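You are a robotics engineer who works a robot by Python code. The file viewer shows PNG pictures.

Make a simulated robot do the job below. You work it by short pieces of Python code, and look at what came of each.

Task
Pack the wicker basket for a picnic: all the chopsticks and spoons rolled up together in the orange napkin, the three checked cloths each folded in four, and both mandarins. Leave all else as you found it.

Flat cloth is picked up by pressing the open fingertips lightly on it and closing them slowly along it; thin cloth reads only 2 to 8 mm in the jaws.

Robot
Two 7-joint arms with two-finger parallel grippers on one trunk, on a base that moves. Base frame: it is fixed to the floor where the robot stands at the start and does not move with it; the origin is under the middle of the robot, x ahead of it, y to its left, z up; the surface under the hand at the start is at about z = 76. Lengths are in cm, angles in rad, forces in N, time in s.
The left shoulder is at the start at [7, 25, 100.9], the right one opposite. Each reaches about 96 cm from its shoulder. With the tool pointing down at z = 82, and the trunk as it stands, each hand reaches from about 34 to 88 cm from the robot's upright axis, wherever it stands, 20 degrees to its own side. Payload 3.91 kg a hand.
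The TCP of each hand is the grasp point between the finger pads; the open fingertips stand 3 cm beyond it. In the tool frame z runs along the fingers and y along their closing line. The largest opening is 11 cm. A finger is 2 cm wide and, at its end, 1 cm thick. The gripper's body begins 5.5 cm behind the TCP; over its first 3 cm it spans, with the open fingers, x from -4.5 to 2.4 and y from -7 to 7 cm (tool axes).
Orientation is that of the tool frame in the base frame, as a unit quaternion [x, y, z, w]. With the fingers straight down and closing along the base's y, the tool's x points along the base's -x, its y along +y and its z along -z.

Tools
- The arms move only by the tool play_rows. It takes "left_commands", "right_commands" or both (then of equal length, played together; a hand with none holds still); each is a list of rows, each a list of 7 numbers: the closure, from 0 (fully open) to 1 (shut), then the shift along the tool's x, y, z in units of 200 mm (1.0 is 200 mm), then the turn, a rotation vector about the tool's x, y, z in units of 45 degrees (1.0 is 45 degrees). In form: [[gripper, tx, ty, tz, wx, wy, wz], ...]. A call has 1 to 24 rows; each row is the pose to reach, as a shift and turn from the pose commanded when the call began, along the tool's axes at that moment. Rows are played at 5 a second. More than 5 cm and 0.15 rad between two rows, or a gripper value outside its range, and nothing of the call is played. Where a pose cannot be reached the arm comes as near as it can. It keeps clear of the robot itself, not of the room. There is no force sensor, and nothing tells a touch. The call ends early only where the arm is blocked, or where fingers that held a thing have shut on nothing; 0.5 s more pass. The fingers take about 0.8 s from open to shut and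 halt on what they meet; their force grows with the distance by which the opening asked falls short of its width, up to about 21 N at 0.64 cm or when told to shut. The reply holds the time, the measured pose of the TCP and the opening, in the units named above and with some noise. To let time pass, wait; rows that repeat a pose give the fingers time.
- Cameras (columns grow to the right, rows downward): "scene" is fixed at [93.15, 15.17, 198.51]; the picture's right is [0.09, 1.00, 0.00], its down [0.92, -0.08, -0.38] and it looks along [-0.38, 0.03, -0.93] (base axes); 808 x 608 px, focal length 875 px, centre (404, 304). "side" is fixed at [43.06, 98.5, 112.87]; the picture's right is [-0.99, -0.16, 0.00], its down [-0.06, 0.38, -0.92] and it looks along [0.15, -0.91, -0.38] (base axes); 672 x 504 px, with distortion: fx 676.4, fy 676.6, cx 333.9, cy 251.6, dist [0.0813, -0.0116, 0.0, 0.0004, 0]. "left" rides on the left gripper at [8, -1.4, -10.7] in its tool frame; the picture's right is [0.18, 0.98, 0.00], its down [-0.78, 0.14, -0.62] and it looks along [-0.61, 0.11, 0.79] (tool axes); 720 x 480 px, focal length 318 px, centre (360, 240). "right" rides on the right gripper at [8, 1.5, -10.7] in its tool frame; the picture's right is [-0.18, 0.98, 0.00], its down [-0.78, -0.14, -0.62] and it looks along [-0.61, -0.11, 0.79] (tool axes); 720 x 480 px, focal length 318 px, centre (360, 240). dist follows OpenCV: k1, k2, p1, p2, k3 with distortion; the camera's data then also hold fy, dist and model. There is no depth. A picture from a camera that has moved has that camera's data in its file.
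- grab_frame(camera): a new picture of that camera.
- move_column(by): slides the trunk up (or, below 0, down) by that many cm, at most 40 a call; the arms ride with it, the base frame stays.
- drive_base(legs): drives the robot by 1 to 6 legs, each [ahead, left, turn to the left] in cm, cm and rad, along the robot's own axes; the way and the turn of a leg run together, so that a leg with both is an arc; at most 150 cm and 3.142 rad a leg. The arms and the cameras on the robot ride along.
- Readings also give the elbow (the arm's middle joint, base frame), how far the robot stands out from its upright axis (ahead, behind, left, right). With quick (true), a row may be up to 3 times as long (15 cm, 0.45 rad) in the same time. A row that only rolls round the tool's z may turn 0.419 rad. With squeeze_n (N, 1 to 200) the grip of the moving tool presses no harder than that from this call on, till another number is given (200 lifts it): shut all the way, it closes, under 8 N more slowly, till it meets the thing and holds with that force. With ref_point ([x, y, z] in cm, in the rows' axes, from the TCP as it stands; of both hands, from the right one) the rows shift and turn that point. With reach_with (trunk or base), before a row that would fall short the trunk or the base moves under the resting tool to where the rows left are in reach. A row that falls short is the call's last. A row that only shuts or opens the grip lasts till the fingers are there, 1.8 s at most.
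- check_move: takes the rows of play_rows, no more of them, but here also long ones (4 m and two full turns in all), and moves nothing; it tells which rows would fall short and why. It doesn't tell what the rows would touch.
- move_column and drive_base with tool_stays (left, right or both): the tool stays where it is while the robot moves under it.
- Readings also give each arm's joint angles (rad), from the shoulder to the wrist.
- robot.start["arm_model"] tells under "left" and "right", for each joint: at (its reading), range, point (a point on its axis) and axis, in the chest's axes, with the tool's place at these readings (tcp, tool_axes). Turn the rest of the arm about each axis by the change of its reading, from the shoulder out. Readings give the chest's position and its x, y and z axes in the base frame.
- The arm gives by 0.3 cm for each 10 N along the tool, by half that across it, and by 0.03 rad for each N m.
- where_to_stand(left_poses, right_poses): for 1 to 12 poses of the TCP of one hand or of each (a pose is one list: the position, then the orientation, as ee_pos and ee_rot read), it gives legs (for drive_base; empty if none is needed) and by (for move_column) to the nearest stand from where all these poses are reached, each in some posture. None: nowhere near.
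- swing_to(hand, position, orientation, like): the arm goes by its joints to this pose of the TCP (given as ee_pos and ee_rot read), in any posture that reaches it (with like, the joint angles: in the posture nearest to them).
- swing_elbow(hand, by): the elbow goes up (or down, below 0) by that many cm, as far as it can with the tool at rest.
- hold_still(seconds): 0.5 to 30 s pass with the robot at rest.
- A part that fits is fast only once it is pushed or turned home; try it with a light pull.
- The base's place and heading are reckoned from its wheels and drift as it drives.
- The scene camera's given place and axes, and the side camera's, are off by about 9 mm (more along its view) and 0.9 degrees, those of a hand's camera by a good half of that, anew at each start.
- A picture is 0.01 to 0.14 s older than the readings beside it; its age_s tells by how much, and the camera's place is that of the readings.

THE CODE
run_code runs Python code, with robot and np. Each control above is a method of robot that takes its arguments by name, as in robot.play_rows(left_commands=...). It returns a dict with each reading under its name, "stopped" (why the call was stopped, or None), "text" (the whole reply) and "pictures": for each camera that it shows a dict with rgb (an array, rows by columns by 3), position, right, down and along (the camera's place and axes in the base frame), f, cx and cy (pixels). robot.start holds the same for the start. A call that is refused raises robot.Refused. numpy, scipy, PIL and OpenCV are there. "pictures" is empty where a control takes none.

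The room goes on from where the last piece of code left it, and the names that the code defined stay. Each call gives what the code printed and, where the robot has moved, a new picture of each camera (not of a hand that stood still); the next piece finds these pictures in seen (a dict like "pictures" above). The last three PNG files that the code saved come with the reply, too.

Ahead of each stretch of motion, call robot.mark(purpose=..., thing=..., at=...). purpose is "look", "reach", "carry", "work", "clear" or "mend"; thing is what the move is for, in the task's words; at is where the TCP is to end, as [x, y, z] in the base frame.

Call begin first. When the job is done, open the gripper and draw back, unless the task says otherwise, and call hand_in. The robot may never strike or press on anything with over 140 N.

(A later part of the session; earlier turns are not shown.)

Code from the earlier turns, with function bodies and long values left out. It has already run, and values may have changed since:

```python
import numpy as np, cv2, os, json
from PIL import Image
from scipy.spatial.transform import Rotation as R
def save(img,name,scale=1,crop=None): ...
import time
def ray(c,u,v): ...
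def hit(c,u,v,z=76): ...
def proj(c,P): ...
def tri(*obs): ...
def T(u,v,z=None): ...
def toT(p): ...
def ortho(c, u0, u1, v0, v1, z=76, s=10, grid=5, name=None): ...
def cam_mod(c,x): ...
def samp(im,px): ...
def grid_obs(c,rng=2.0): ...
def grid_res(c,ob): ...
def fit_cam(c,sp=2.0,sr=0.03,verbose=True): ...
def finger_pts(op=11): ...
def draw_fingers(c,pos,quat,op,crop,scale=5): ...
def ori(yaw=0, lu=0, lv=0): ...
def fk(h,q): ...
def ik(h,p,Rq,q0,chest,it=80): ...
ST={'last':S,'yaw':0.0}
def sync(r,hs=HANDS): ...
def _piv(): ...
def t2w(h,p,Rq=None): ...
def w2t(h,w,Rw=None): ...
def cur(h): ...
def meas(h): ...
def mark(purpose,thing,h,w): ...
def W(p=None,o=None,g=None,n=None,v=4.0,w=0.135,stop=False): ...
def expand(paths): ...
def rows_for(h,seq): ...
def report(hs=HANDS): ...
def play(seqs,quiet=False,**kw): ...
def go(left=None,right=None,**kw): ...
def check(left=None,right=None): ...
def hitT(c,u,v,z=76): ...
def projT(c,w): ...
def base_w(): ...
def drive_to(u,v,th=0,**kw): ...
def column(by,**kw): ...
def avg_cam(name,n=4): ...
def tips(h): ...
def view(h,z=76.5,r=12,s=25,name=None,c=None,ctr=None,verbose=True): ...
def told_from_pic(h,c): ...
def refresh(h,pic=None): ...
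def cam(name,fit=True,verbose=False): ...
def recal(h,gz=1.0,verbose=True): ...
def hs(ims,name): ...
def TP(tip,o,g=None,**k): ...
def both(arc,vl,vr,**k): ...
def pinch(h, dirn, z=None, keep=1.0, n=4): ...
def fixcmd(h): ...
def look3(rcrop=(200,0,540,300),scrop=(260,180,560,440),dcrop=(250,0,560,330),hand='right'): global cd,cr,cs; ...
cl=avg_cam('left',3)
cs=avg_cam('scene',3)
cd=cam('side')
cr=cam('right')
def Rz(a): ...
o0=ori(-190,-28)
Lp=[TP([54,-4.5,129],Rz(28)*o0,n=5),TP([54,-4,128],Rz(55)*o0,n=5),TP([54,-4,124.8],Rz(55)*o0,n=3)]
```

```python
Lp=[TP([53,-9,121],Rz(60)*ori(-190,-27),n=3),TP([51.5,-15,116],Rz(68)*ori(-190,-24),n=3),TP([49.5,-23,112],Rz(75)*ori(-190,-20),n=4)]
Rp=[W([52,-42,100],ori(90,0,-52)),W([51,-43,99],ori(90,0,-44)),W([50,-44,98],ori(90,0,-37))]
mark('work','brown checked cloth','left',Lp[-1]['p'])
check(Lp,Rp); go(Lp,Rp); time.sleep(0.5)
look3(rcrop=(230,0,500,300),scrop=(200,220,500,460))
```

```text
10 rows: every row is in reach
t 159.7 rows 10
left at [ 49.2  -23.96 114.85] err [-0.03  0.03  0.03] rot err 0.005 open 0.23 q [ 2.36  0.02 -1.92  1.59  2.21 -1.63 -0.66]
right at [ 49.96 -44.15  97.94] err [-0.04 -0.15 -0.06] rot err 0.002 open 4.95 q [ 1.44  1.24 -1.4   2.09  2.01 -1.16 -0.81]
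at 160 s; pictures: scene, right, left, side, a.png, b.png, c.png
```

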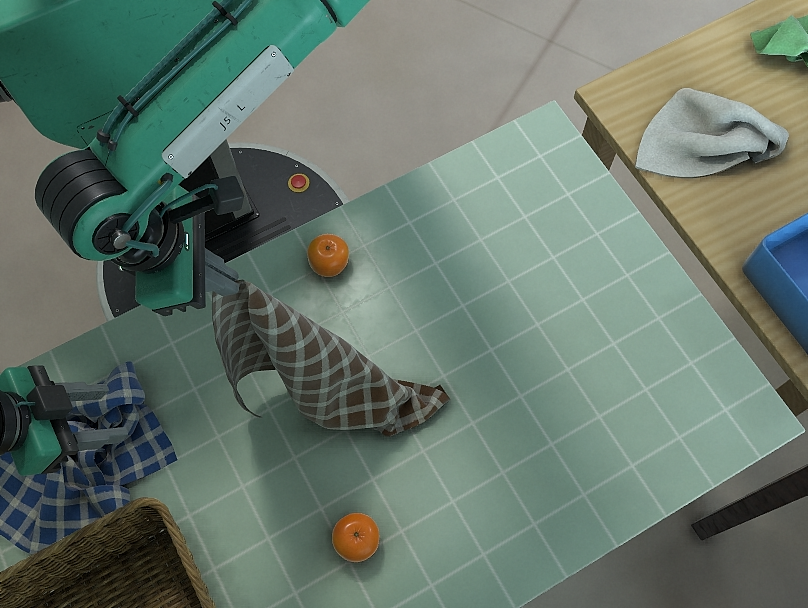

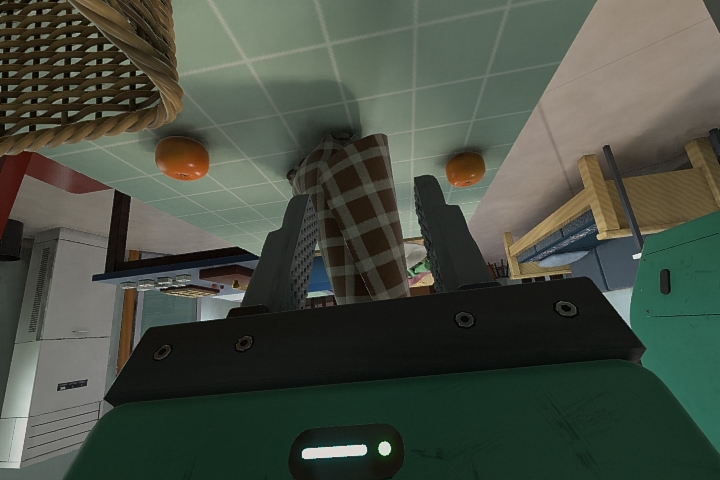

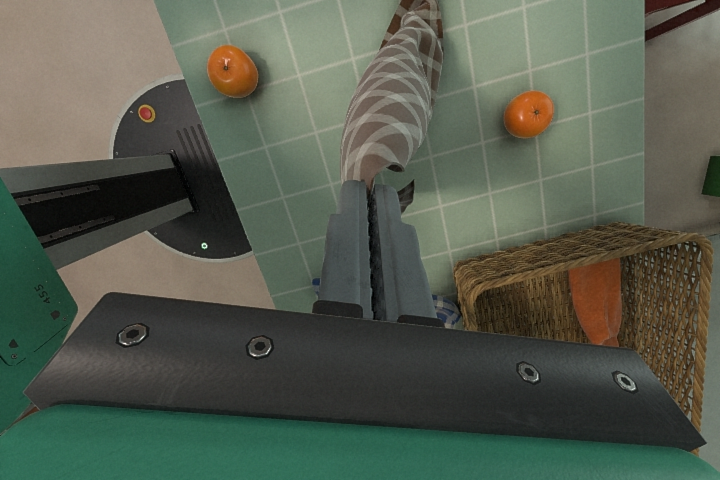

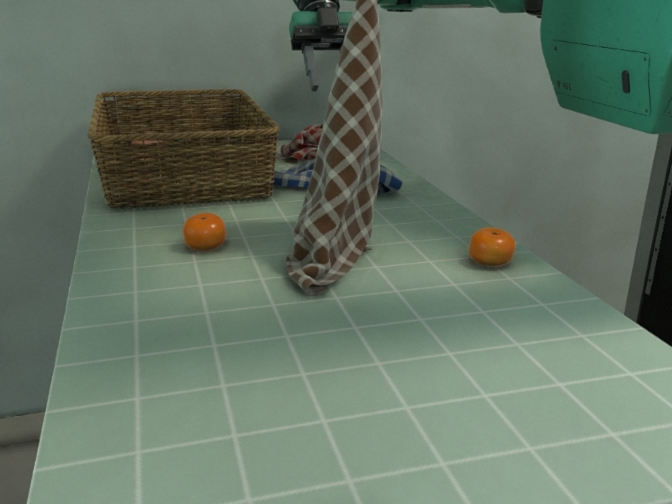

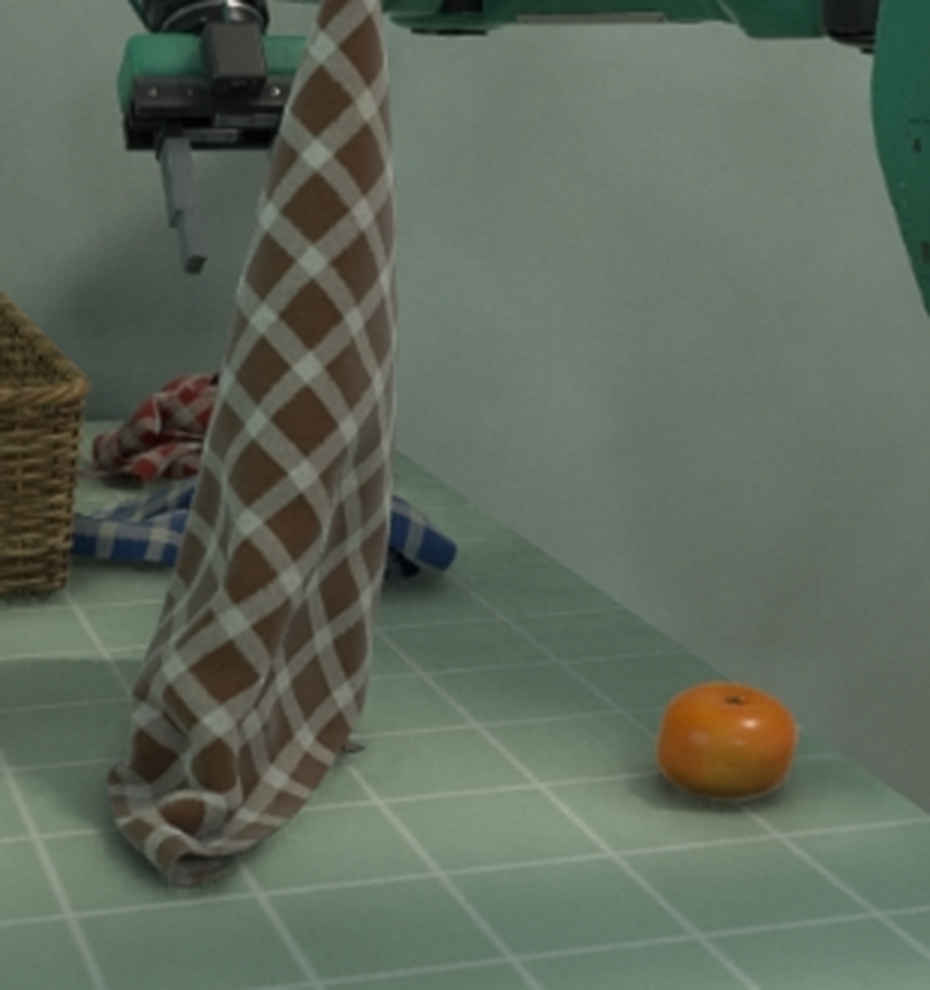

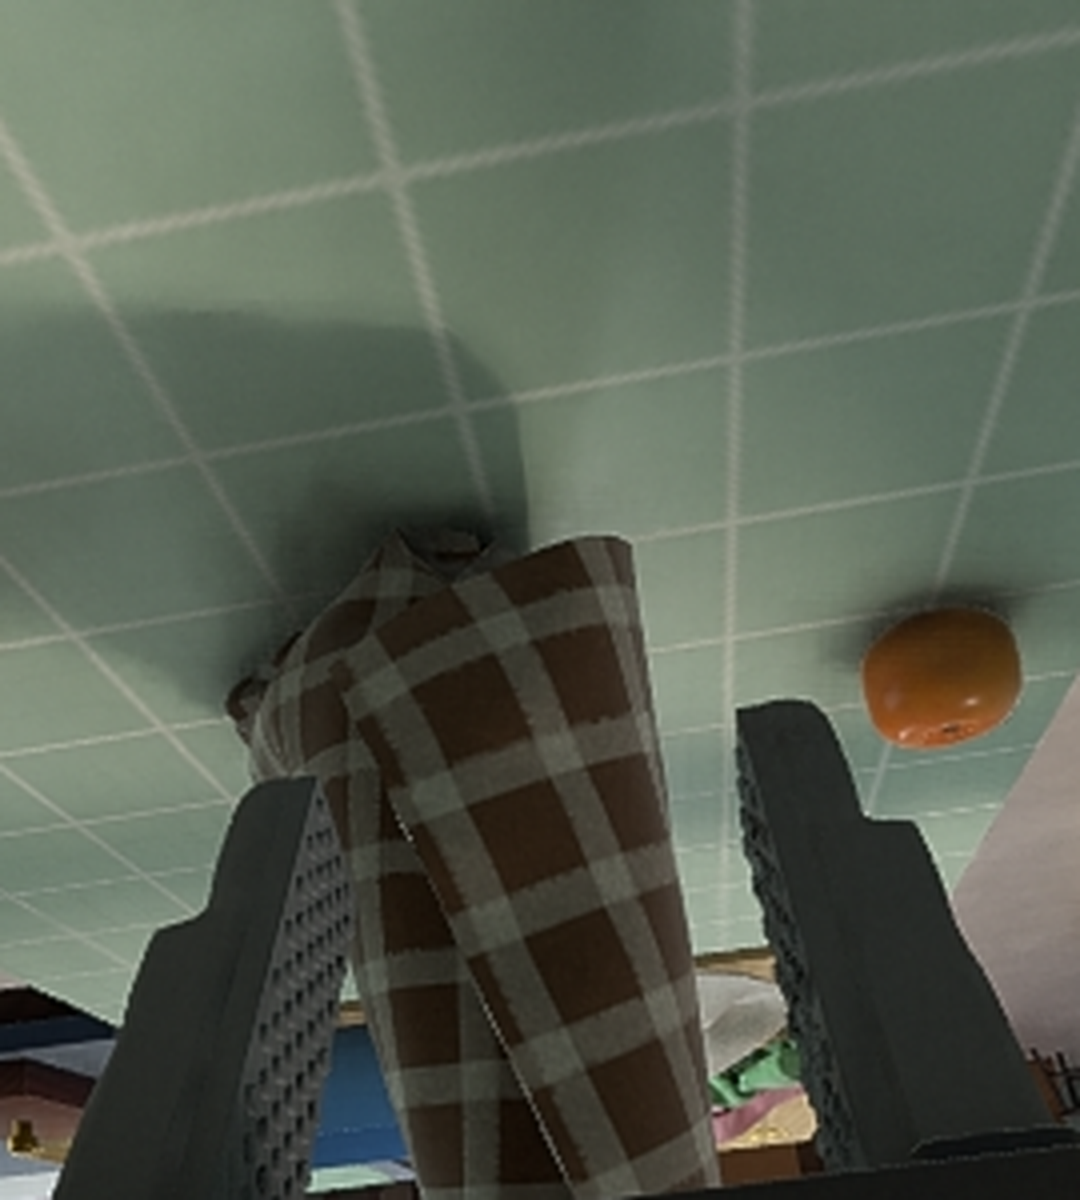

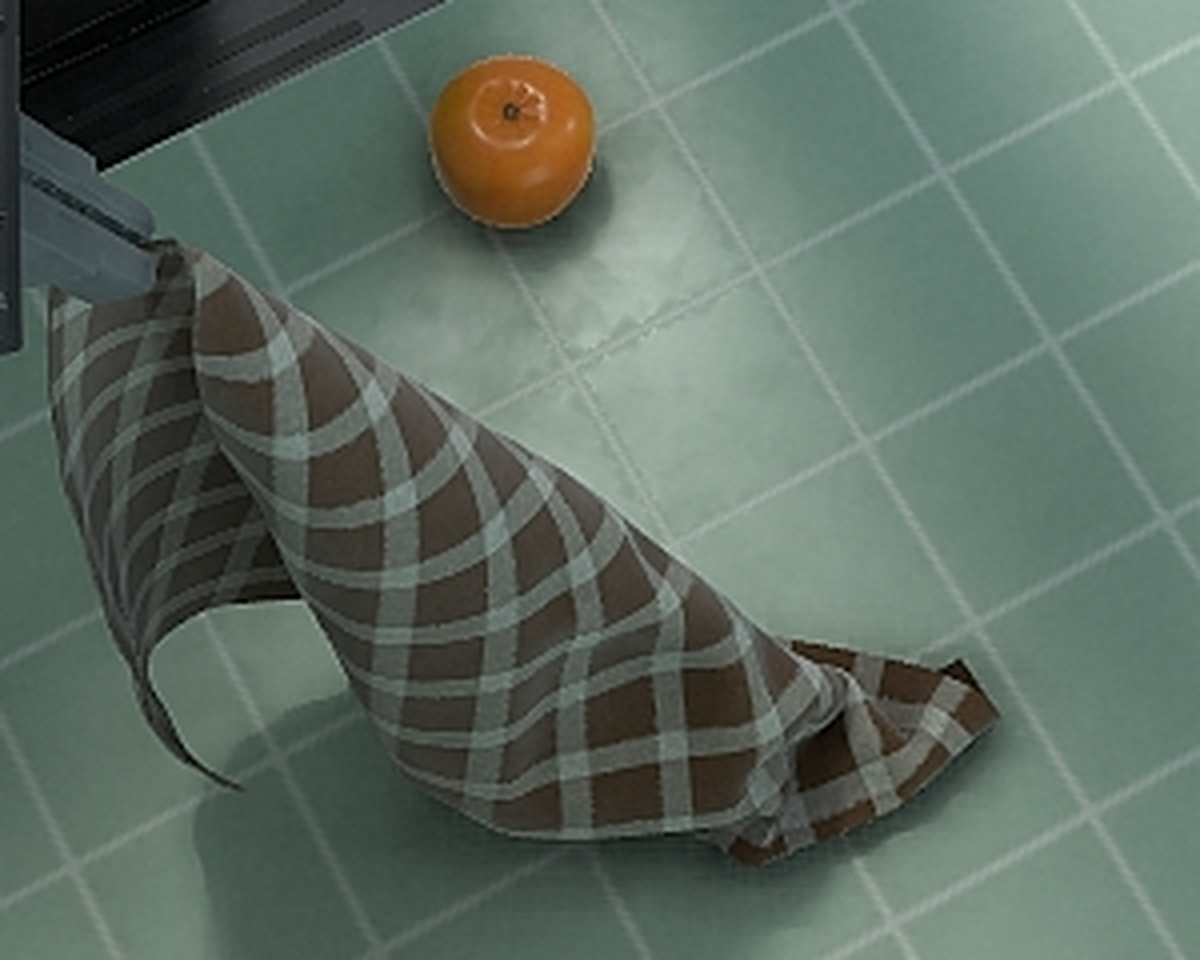

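```python
cs=avg_cam('scene',3); cr=avg_cam('right',3); cl=avg_cam('left',3)
def zoom(c,crop,s,name=None,step=10):
    im=np.array(Image.fromarray(c['rgb']).crop(crop).resize(((crop[2]-crop[0])*s,(crop[3]-crop[1])*s),Image.BICUBIC))
    for x in range(-(-crop[0]//step)*step,crop[2],step):
        X=int((x-crop[0]+.5)*s); cv2.putText(im,str(x),(X-12,11),0,0.38,(255,255,0),1,cv2.LINE_AA)
        for y in range(-(-crop[1]//step)*step,crop[3],step):
            cv2.circle(im,(X,int((y-crop[1]+.5)*s)),1,(255,255,0),-1)
    for y in range(-(-crop[1]//step)*step,crop[3],step): cv2.putText(im,str(y),(1,int((y-crop[1]+.5)*s)+4),0,0.38,(255,255,0),1,cv2.LINE_AA)
    if name: Image.fromarray(im).save(name)
    return im
def gam(c,g=0.6): return {**c,'rgb':(255*(c['rgb']/255.)**g).astype(np.uint8)}
hs([zoom(cs,(205,330,295,430),7),zoom(gam(cr),(295,120,405,220),7)],'a.png')
zoom(gam(cl),(370,160,440,225),9,'b.png')
print(toT(tri((cs,260.2,417),(cr,314,164))[0]),tri((cs,260.2,417),(cr,314,164))[1])
```

```text
[ 55.87 -27.53  84.55] [0.29, 0.29]
at 162 s; pictures: a.png, b.png
```

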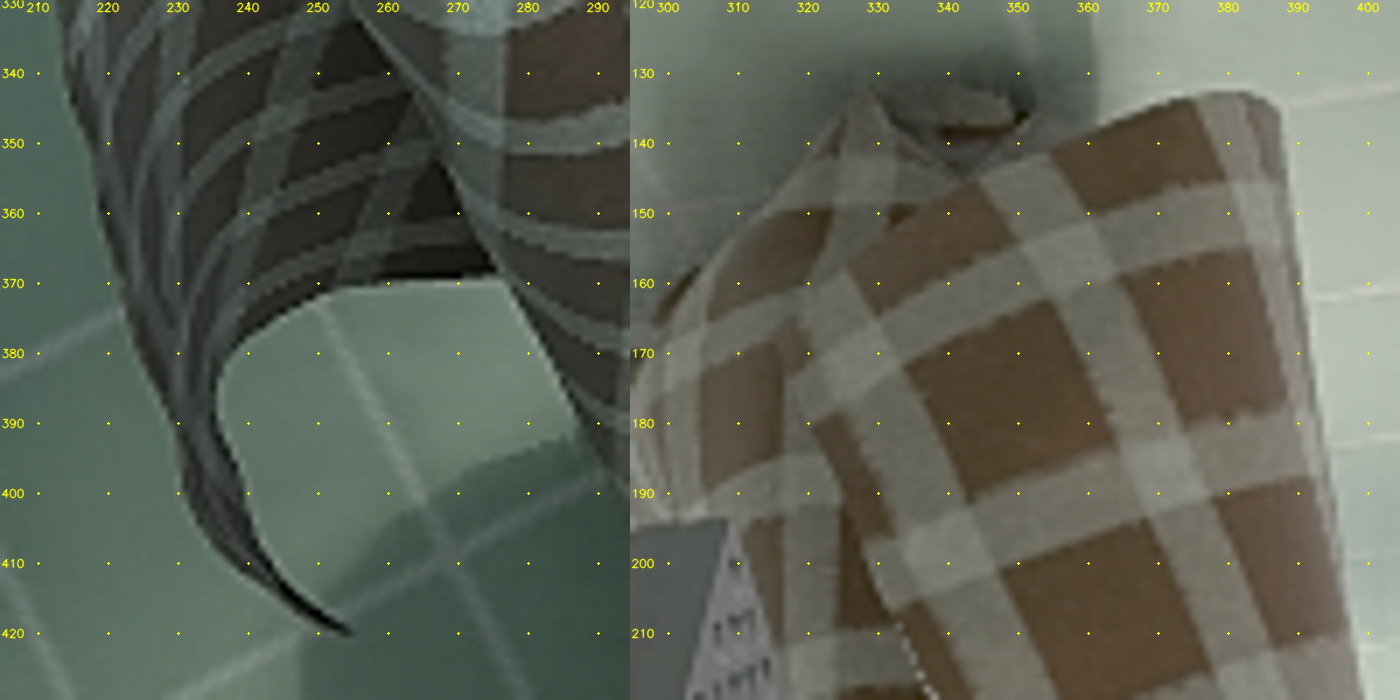

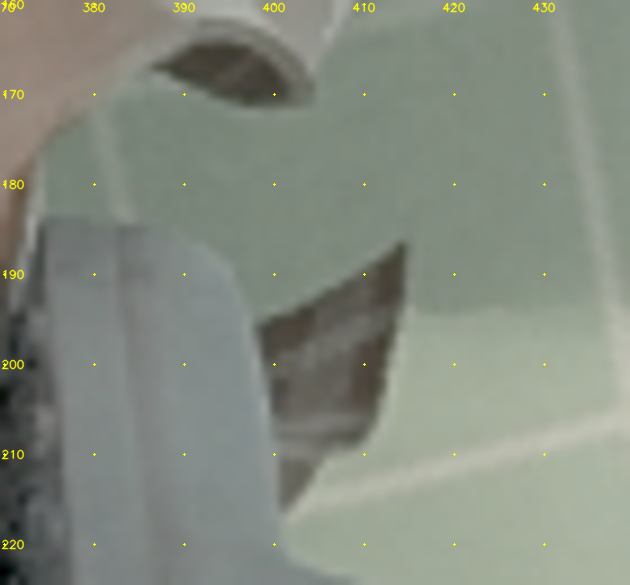

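```python
print(toT(tri((cs,255,420.3),(cr,314.5,165),(cl,414.6,186.3))[0]),tri((cs,255,420.3),(cr,314.5,165),(cl,414.6,186.3))[1])
def o_r(phi,inc): return Rz(phi)*ori(0,-(90-inc))
ch=np.array([2,-18.4,112.9])
for tip in [(54,-27.5,86),(46,-27,86),(46,-20,86)]:
    for phi,inc in [(150,40),(170,35),(170,50),(185,45)]:
        w=TP(tip,o_r(phi,inc)); q,e,el=ik('right',w['p'],w['o'],ST['last']['right_joint angles'],ch); print(tip,phi,inc,q,round(e,2),el)
Lp=[TP([45,-23,111.5],Rz(68)*ori(-190,-20),n=4),TP([41,-22,111],Rz(60)*ori(-190,-20),n=5)]
check(Lp)
```

```text
[ 55.87 -28.24  84.99] [0.08, 0.06, 0.03]
(54, -27.5, 86) 150 40 [ 1.25  0.53 -1.4   1.39  2.16 -1.7  -1.74] 0.0 [ 42.51 -62.16 102.22]
(54, -27.5, 86) 170 35 [ 1.36  0.37 -1.6   1.19  2.26 -1.91 -2.05] 0.0 [ 45.83 -56.31 105.05]
(54, -27.5, 86) 170 50 [ 1.43  0.44 -1.62  1.39  2.1  -1.75 -1.99] 0.0 [ 45.3  -58.9  107.62]
(54, -27.5, 86) 185 45 [ 1.48  0.33 -1.73  1.27  2.14 -1.88 -2.24] 0.0 [ 46.99 -54.59 109.07]
(46, -27, 86) 150 40 [ 1.18  0.64 -1.38  1.69  2.14 -1.59 -1.59] 0.0 [ 39.62 -65.96 100.8 ]
(46, -27, 86) 170 35 [ 1.31  0.49 -1.56  1.53  2.25 -1.78 -1.88] 0.0 [ 43.61 -60.83 103.62]
(46, -27, 86) 170 50 [ 1.39  0.54 -1.6   1.69  2.08 -1.65 -1.81] 0.0 [ 43.46 -62.43 106.66]
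(46, -27, 86) 185 45 [ 1.45  0.43 -1.7   1.59  2.15 -1.77 -2.05] 0.0 [ 45.59 -58.42 108.31]
(46, -20, 86) 150 40 [ 1.17  0.49 -1.36  1.64  2.09 -1.56 -1.5 ] 0.0 [ 42.25 -60.61  99.23]
(46, -20, 86) 170 35 [ 1.28  0.34 -1.52  1.44  2.23 -1.76 -1.81] 0.0 [ 45.45 -55.16 102.06]
(46, -20, 86) 170 50 [ 1.37  0.38 -1.57  1.61  2.07 -1.63 -1.74] 0.0 [ 45.81 -56.61 105.49]
(46, -20, 86) 185 45 [ 1.42  0.27 -1.67  1.48  2.16 -1.76 -1.98] 0.0 [ 47.3  -52.42 107.07]
9 rows: every row is in reach
at 162 s; pictures: scene, side
```

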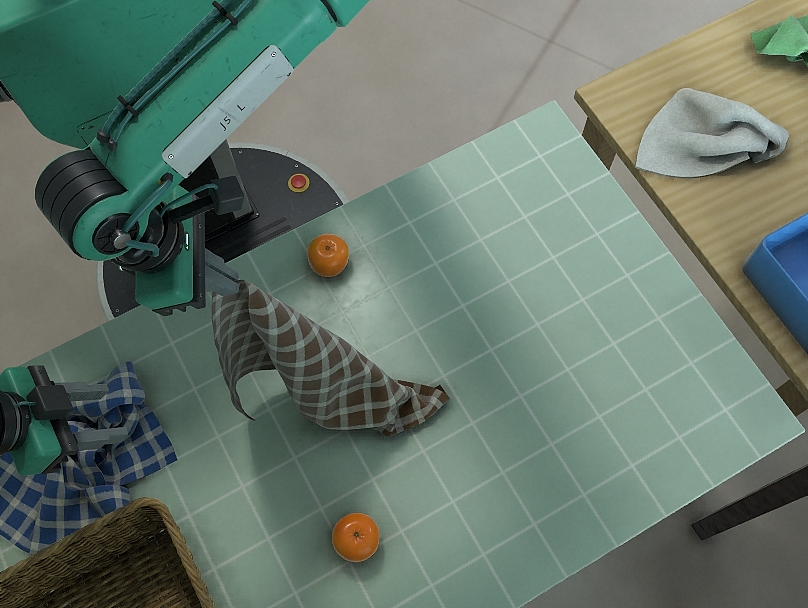

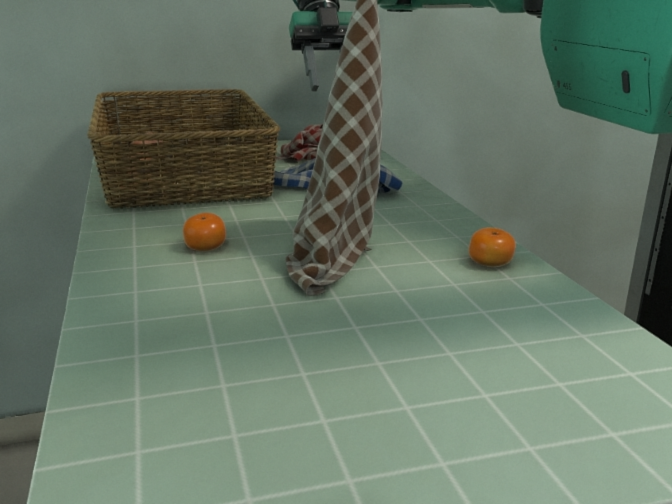

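```python
Rp=[TP([55,-35,96],o_r(128,48),5),TP([56,-29,92],o_r(165,42),5)]
mark('reach','brown checked cloth','right',[48,-27,88])
check(Lp,Rp); go(Lp,Rp); time.sleep(1.5)
cs=cam('scene'); cr=cam('right'); cl=cam('left'); cd=cam('side')
hs([zoom(cs,(160,270,340,450),4,step=20),zoom(gam(cr,.8),(260,40,440,220),4,step=20)],'a.png')
```

```text
10 rows: every row is in reach
t 164.8 rows 10
left at [ 40.49 -22.84 113.84] err [0.   0.05 0.02] rot err 0.001 open 0.23 q [ 2.42  0.07 -1.8   1.88  2.2  -1.55 -0.66]
right at [ 58.16 -29.69  93.96] err [ 0.   -0.11 -0.05] rot err 0.003 open 4.95 q [ 1.42  0.44 -1.48  1.31  2.21 -1.9  -1.89]
at 167 s; pictures: scene, right, left, side, a.png
```

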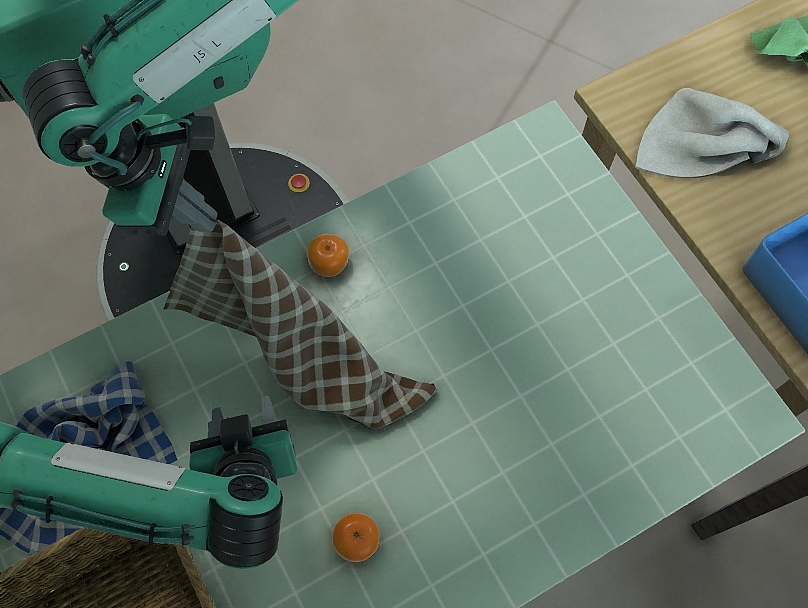

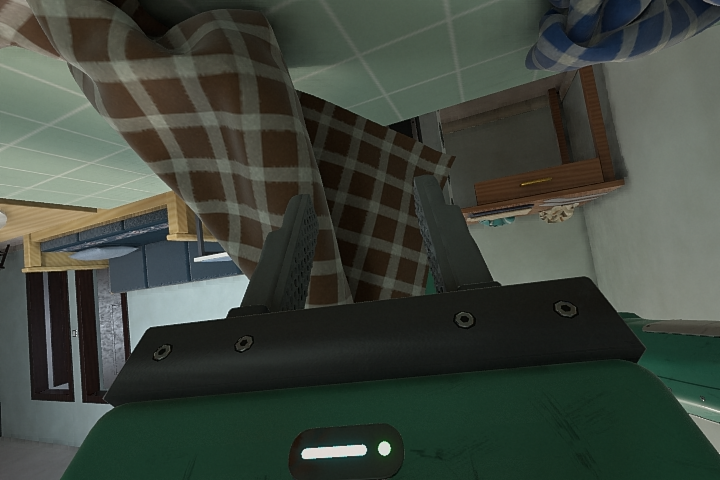

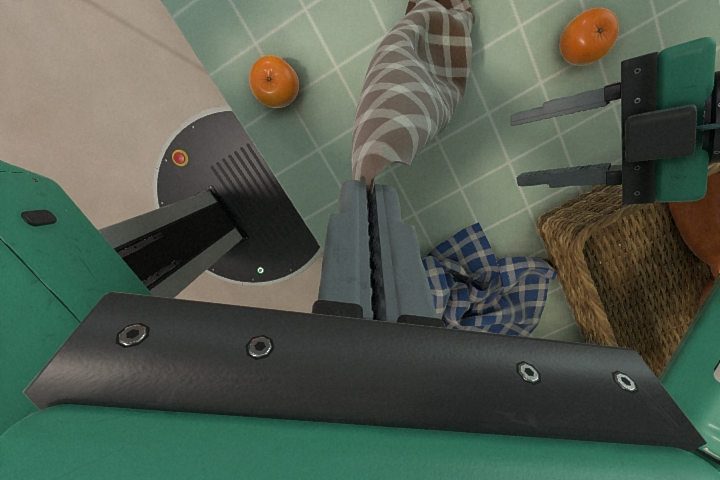

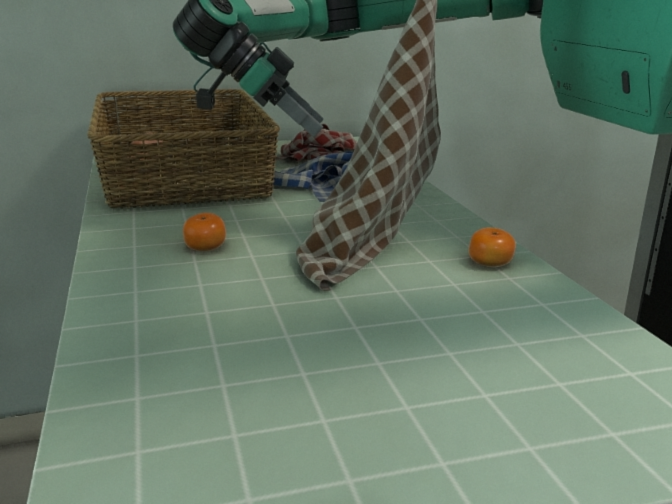

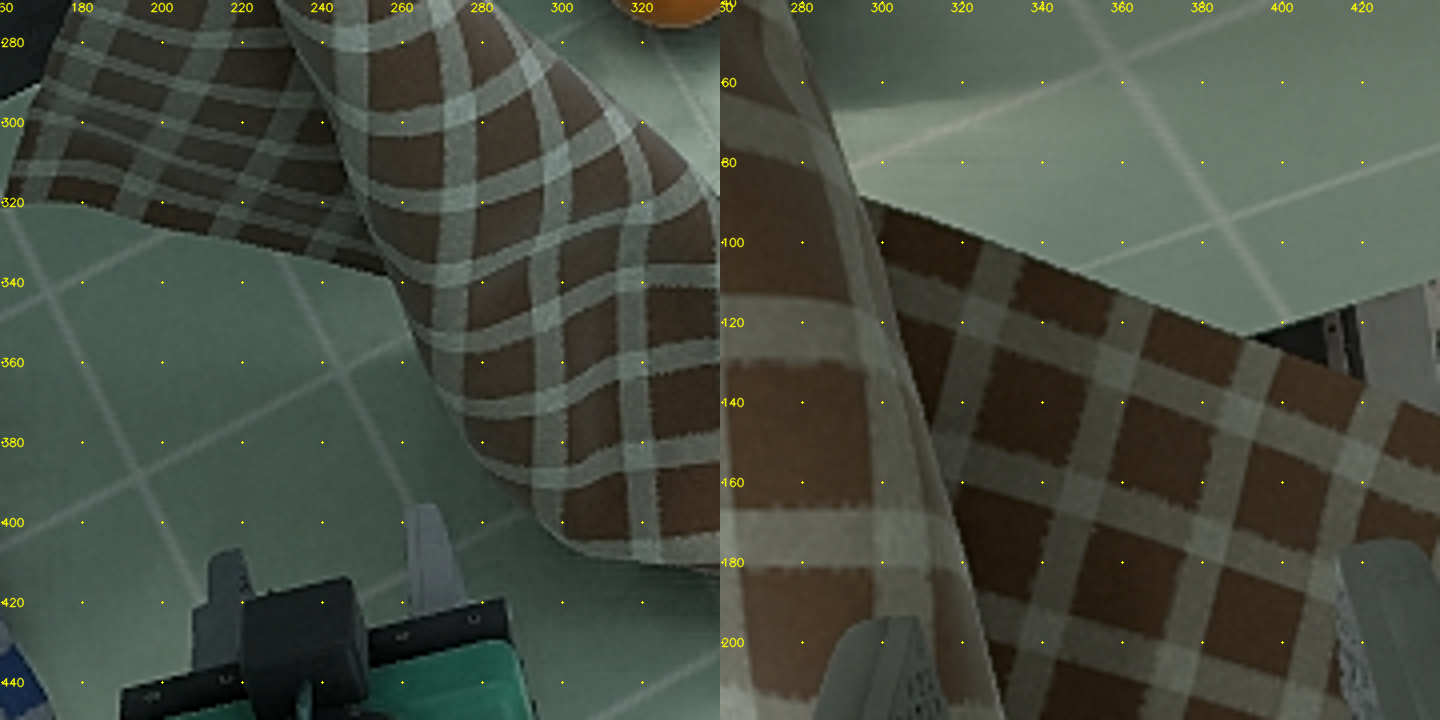

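```python
def brownmask(im):
    im=im.astype(int); return (im[...,0]>=im[...,1]-2)
ims=[]
for k in range(4):
    cs=cam('scene'); cr=cam('right')
    ims.append(np.vstack([zoom(cs,(150,280,230,350),4,step=20),zoom(gam(cr,.8),(400,120,480,190),4,step=20)])); time.sleep(0.3)
hs(ims,'a.png')
hs([zoom(cs,(150,260,270,350),6),zoom(gam(cr,.8),(360,110,480,200),6)],'b.png')
```

```text
at 169 s; pictures: a.png, b.png
```

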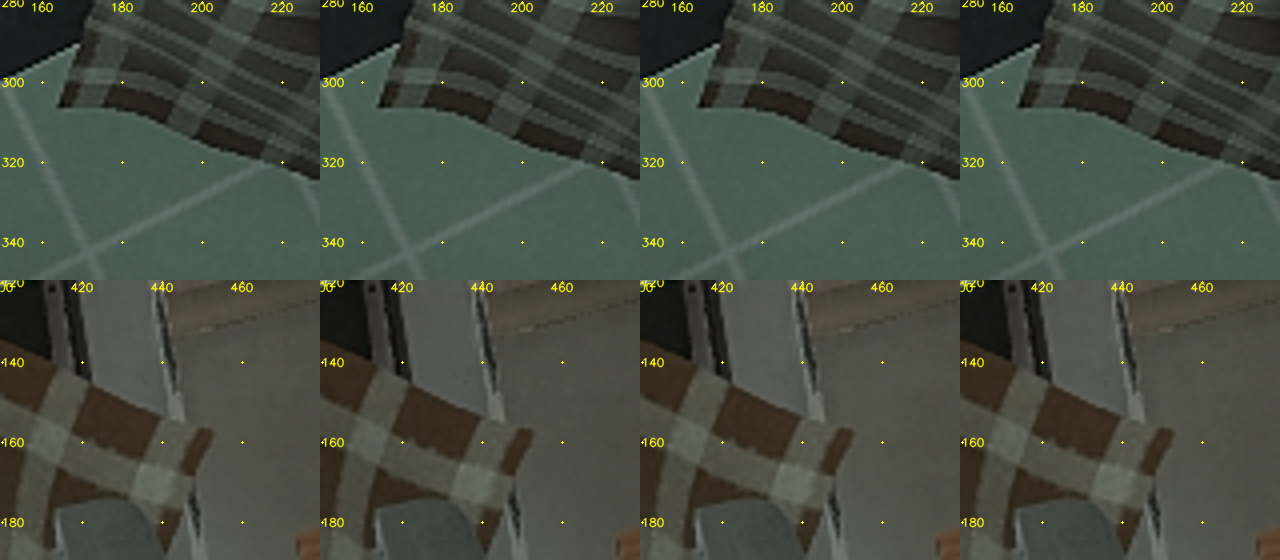

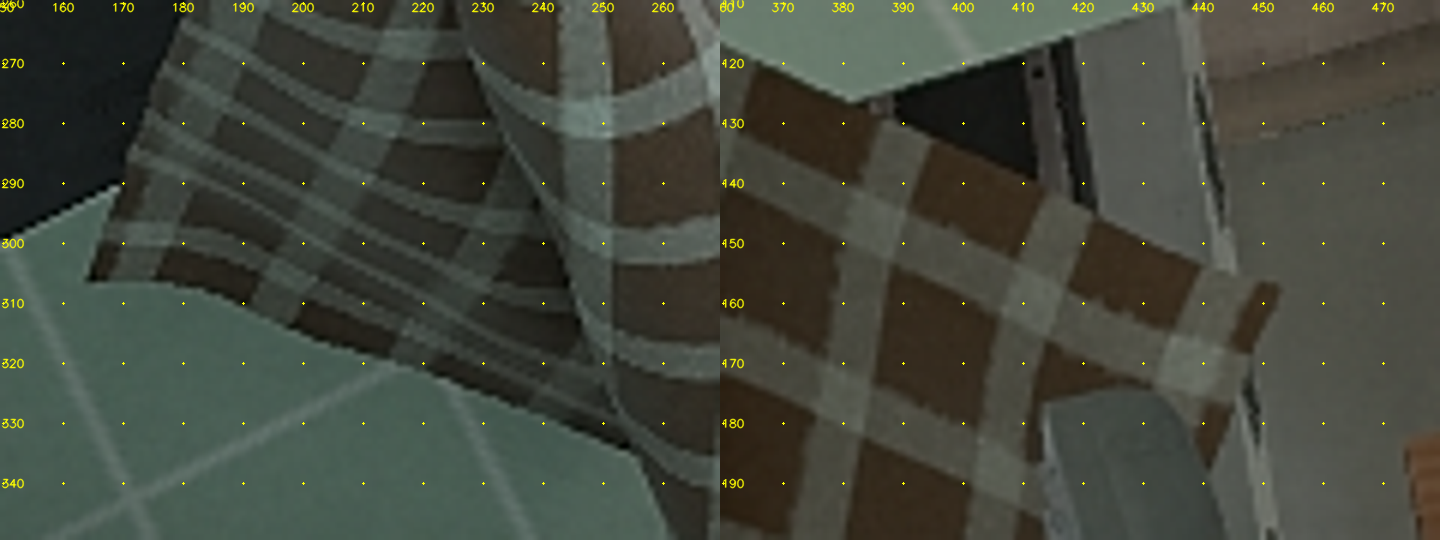

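```python
def t3(*o): p,e=tri(*o); return toT(p),e
B,e=t3((cs,164,306.5),(cr,452.7,157)); print('B',B,e)
B2,e=t3((cs,195,313),(cr,417.5,144)); print(B2,e)
B3,e=t3((cs,218,321.5),(cr,390.5,131)); print(B3,e)
A1,e=t3((cs,167,298.5),(cr,446.5,171)); print(A1,e)
print('dir',np.degrees(np.arctan2(*(B2-B)[[1,0]])),np.degrees(np.arctan2(*(B3-B)[[1,0]])))
for phi,inc in [(60,25),(70,25),(80,25),(90,25),(70,40)]:
    w=TP(B,o_r(phi,inc)); q,e,el=ik('right',w['p'],w['o'],ST['last']['right_joint angles'],ch); print(phi,inc,q,round(e,2),el)
```

```text
B [ 34.55 -32.17  84.63] [0.02, 0.02]
[ 36.8  -28.89  82.95] [0.02, 0.02]
[ 38.98 -26.63  81.6 ] [0.04, 0.04]
[ 34.32 -31.25  85.96] [0.01, 0.01]
dir 55.602337168464494 51.3601318416785
60 25 [ 1.17  1.4  -2.07  2.46  2.61  0.29 -1.75] 6.95 [ 15.99 -82.75 108.68]
70 25 [ 0.53  1.42 -1.3   2.46  1.08 -0.14 -0.24] 2.78 [ 13.22 -82.82 106.12]
80 25 [ 0.46  1.38 -1.14  2.44  1.92 -0.32 -1.09] 0.0 [ 13.58 -82.55 104.94]
90 25 [ 0.4   1.32 -0.99  2.36  2.07 -0.57 -1.26] 0.0 [ 14.28 -81.9  102.59]
70 40 [ 0.74  1.37 -1.34  2.46  0.94 -0.54  0.06] 7.55 [ 15.64 -82.41 105.88]
at 169 s; pictures: none, as the robot has not moved
```

```python
Lp=[TP([44.5,-26.5,111.3],Rz(68)*ori(-190,-20),n=6),TP([47.5,-30,111.5],Rz(75)*ori(-190,-20),n=6)]
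Rp=[TP([52,-44,96],o_r(120,44),5),TP([42,-50,92],o_r(75,40),4.5)]
mark('reach','brown checked cloth','right',[43,-42,88])
check(Lp,Rp); go(Lp,Rp); time.sleep(2)
cs=cam('scene'); cr=cam('right'); cl=cam('left'); cd=cam('side')
hs([zoom(cs,(90,280,270,460),4,step=20),zoom(gam(cr,.8),(270,60,450,240),4,step=20)],'a.png')
```

```text
12 rows: every row is in reach
t 172.0 rows 12
left at [ 47.18 -30.98 114.34] err [-0.06  0.01  0.02] rot err 0.007 open 0.23 q [ 2.35 -0.14 -1.88  1.47  2.25 -1.64 -0.61]
right at [ 41.36 -52.36  93.98] err [-0.04 -0.14  0.05] rot err 0.003 open 4.65 q [ 1.21  1.7  -1.44  2.27  2.24 -0.81 -1.12]
at 173 s; pictures: scene, right, left, side, a.png
```

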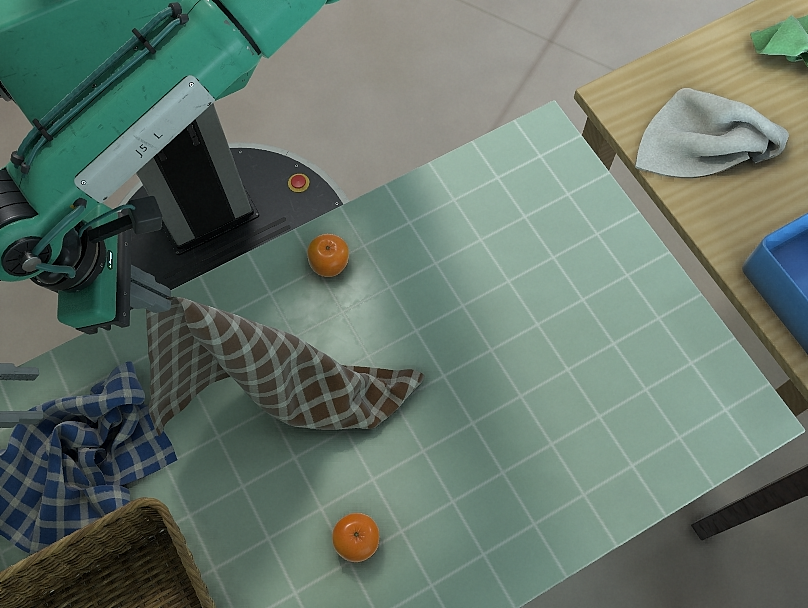

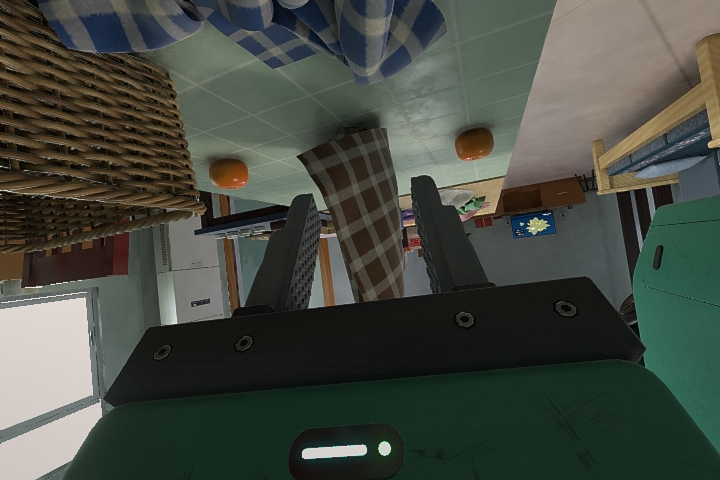

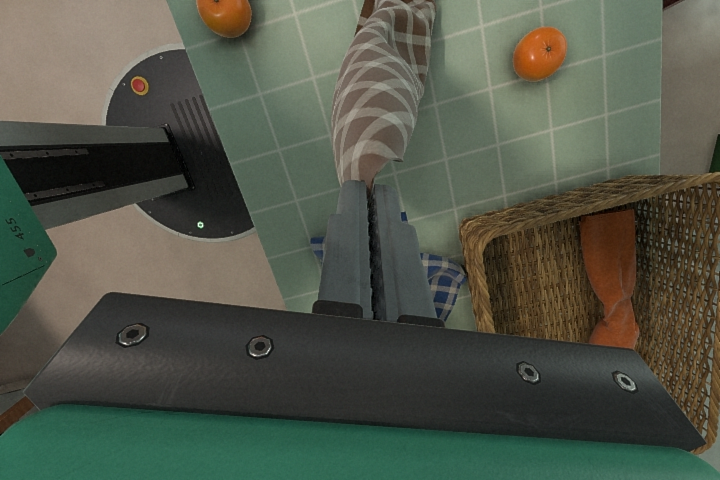

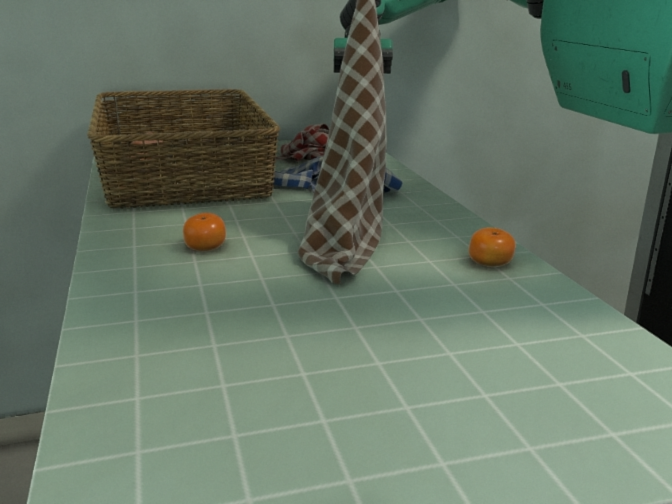

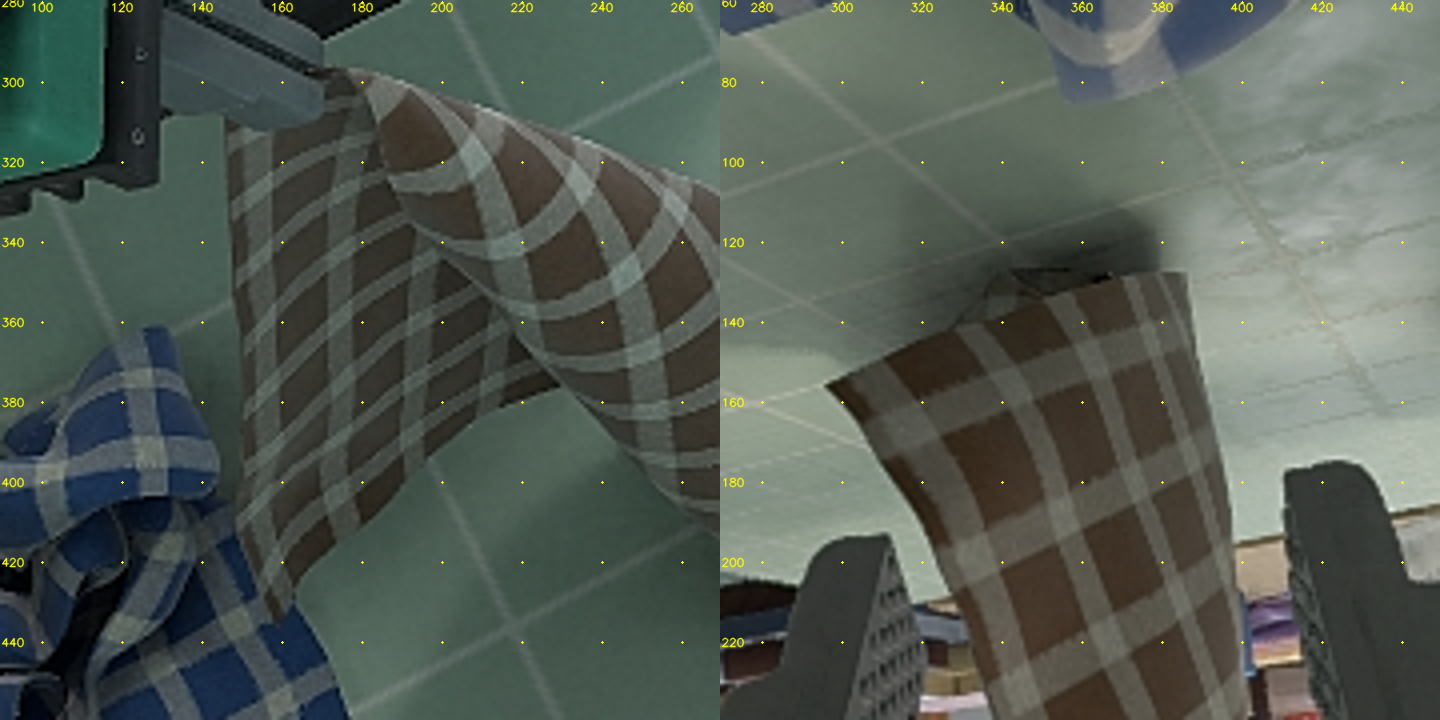

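```python
print('B',t3((cs,159.5,435.5),(cr,296,155.5)))
r=robot.hold_still(seconds=1.0); ST['last']=r
cs=cam('scene'); cr=cam('right')
hs([zoom(cs,(110,330,250,470),5,step=20),zoom(gam(cr,.8),(270,90,410,230),5,step=20)],'a.png')
```

```text
B (array([ 51.35, -40.12,  84.8 ]), [0.03, 0.03])
at 174 s; pictures: scene, side, a.png
```

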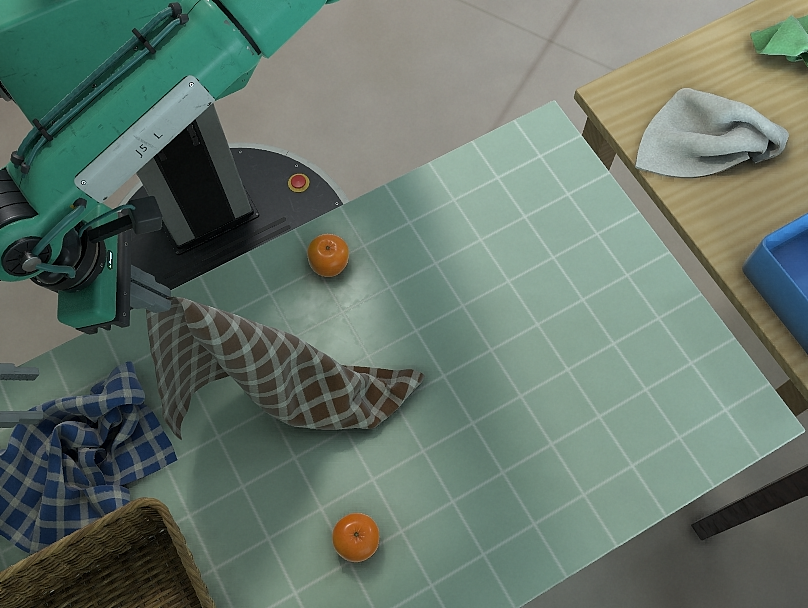

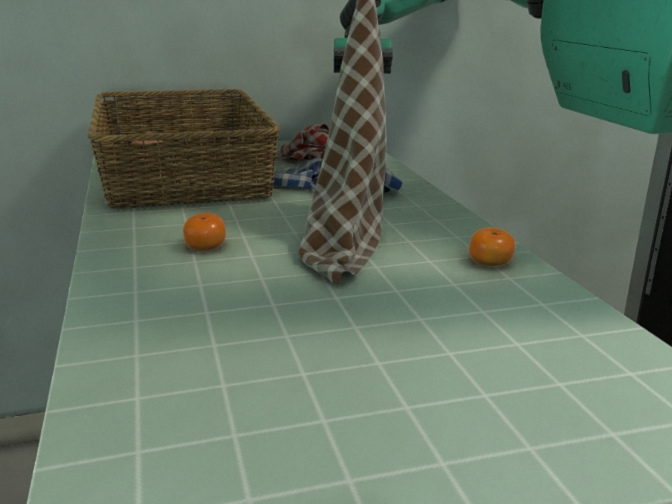

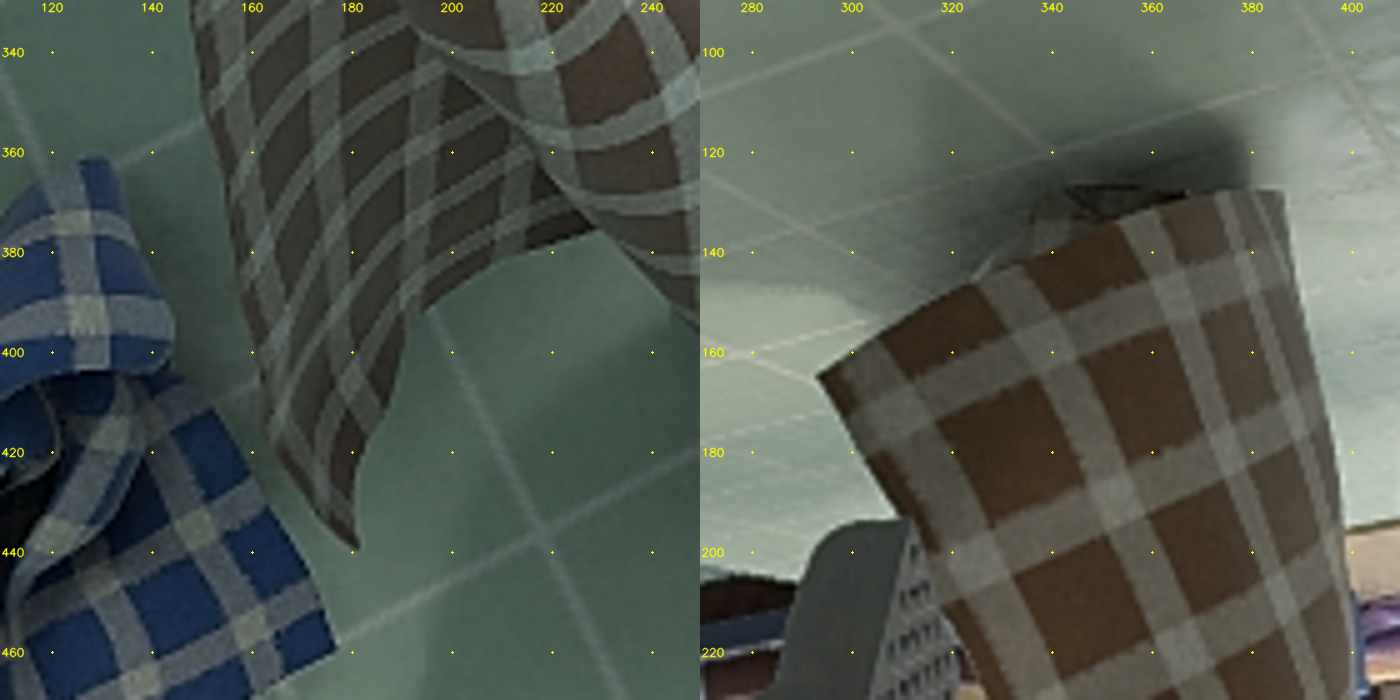

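```python
B=t3((cs,181,439.5),(cr,293,164.5)); print(B); B2=t3((cs,185.5,416),(cr,329.5,144)); print(B2)
Rp=[TP([49,-47,94],o_r(105,52),5,n=6),TP([55,-42,92],o_r(138,60),5,n=7)]
mark('reach','brown checked cloth','right',[53,-39,88.5])
check(right=Rp); go(right=Rp); time.sleep(1)
cs=cam('scene'); cr=cam('right')
hs([zoom(cs,(110,330,250,470),5,step=20),zoom(gam(cr,.8),(290,130,430,270),5,step=20)],'a.png')
```

```text
(array([ 53.21, -37.86,  84.73]), [0.0, 0.0])
(array([ 49.8 , -36.15,  82.92]), [0.13, 0.13])
13 rows: every row is in reach
t 176.9 rows 13
right at [ 56.08 -43.07  94.58] err [-0.04 -0.07 -0.02] rot err 0.005 open 4.95 q [ 1.43  0.89 -1.4   1.69  2.01 -1.65 -1.58]
at 177 s; pictures: scene, right, side, a.png
```

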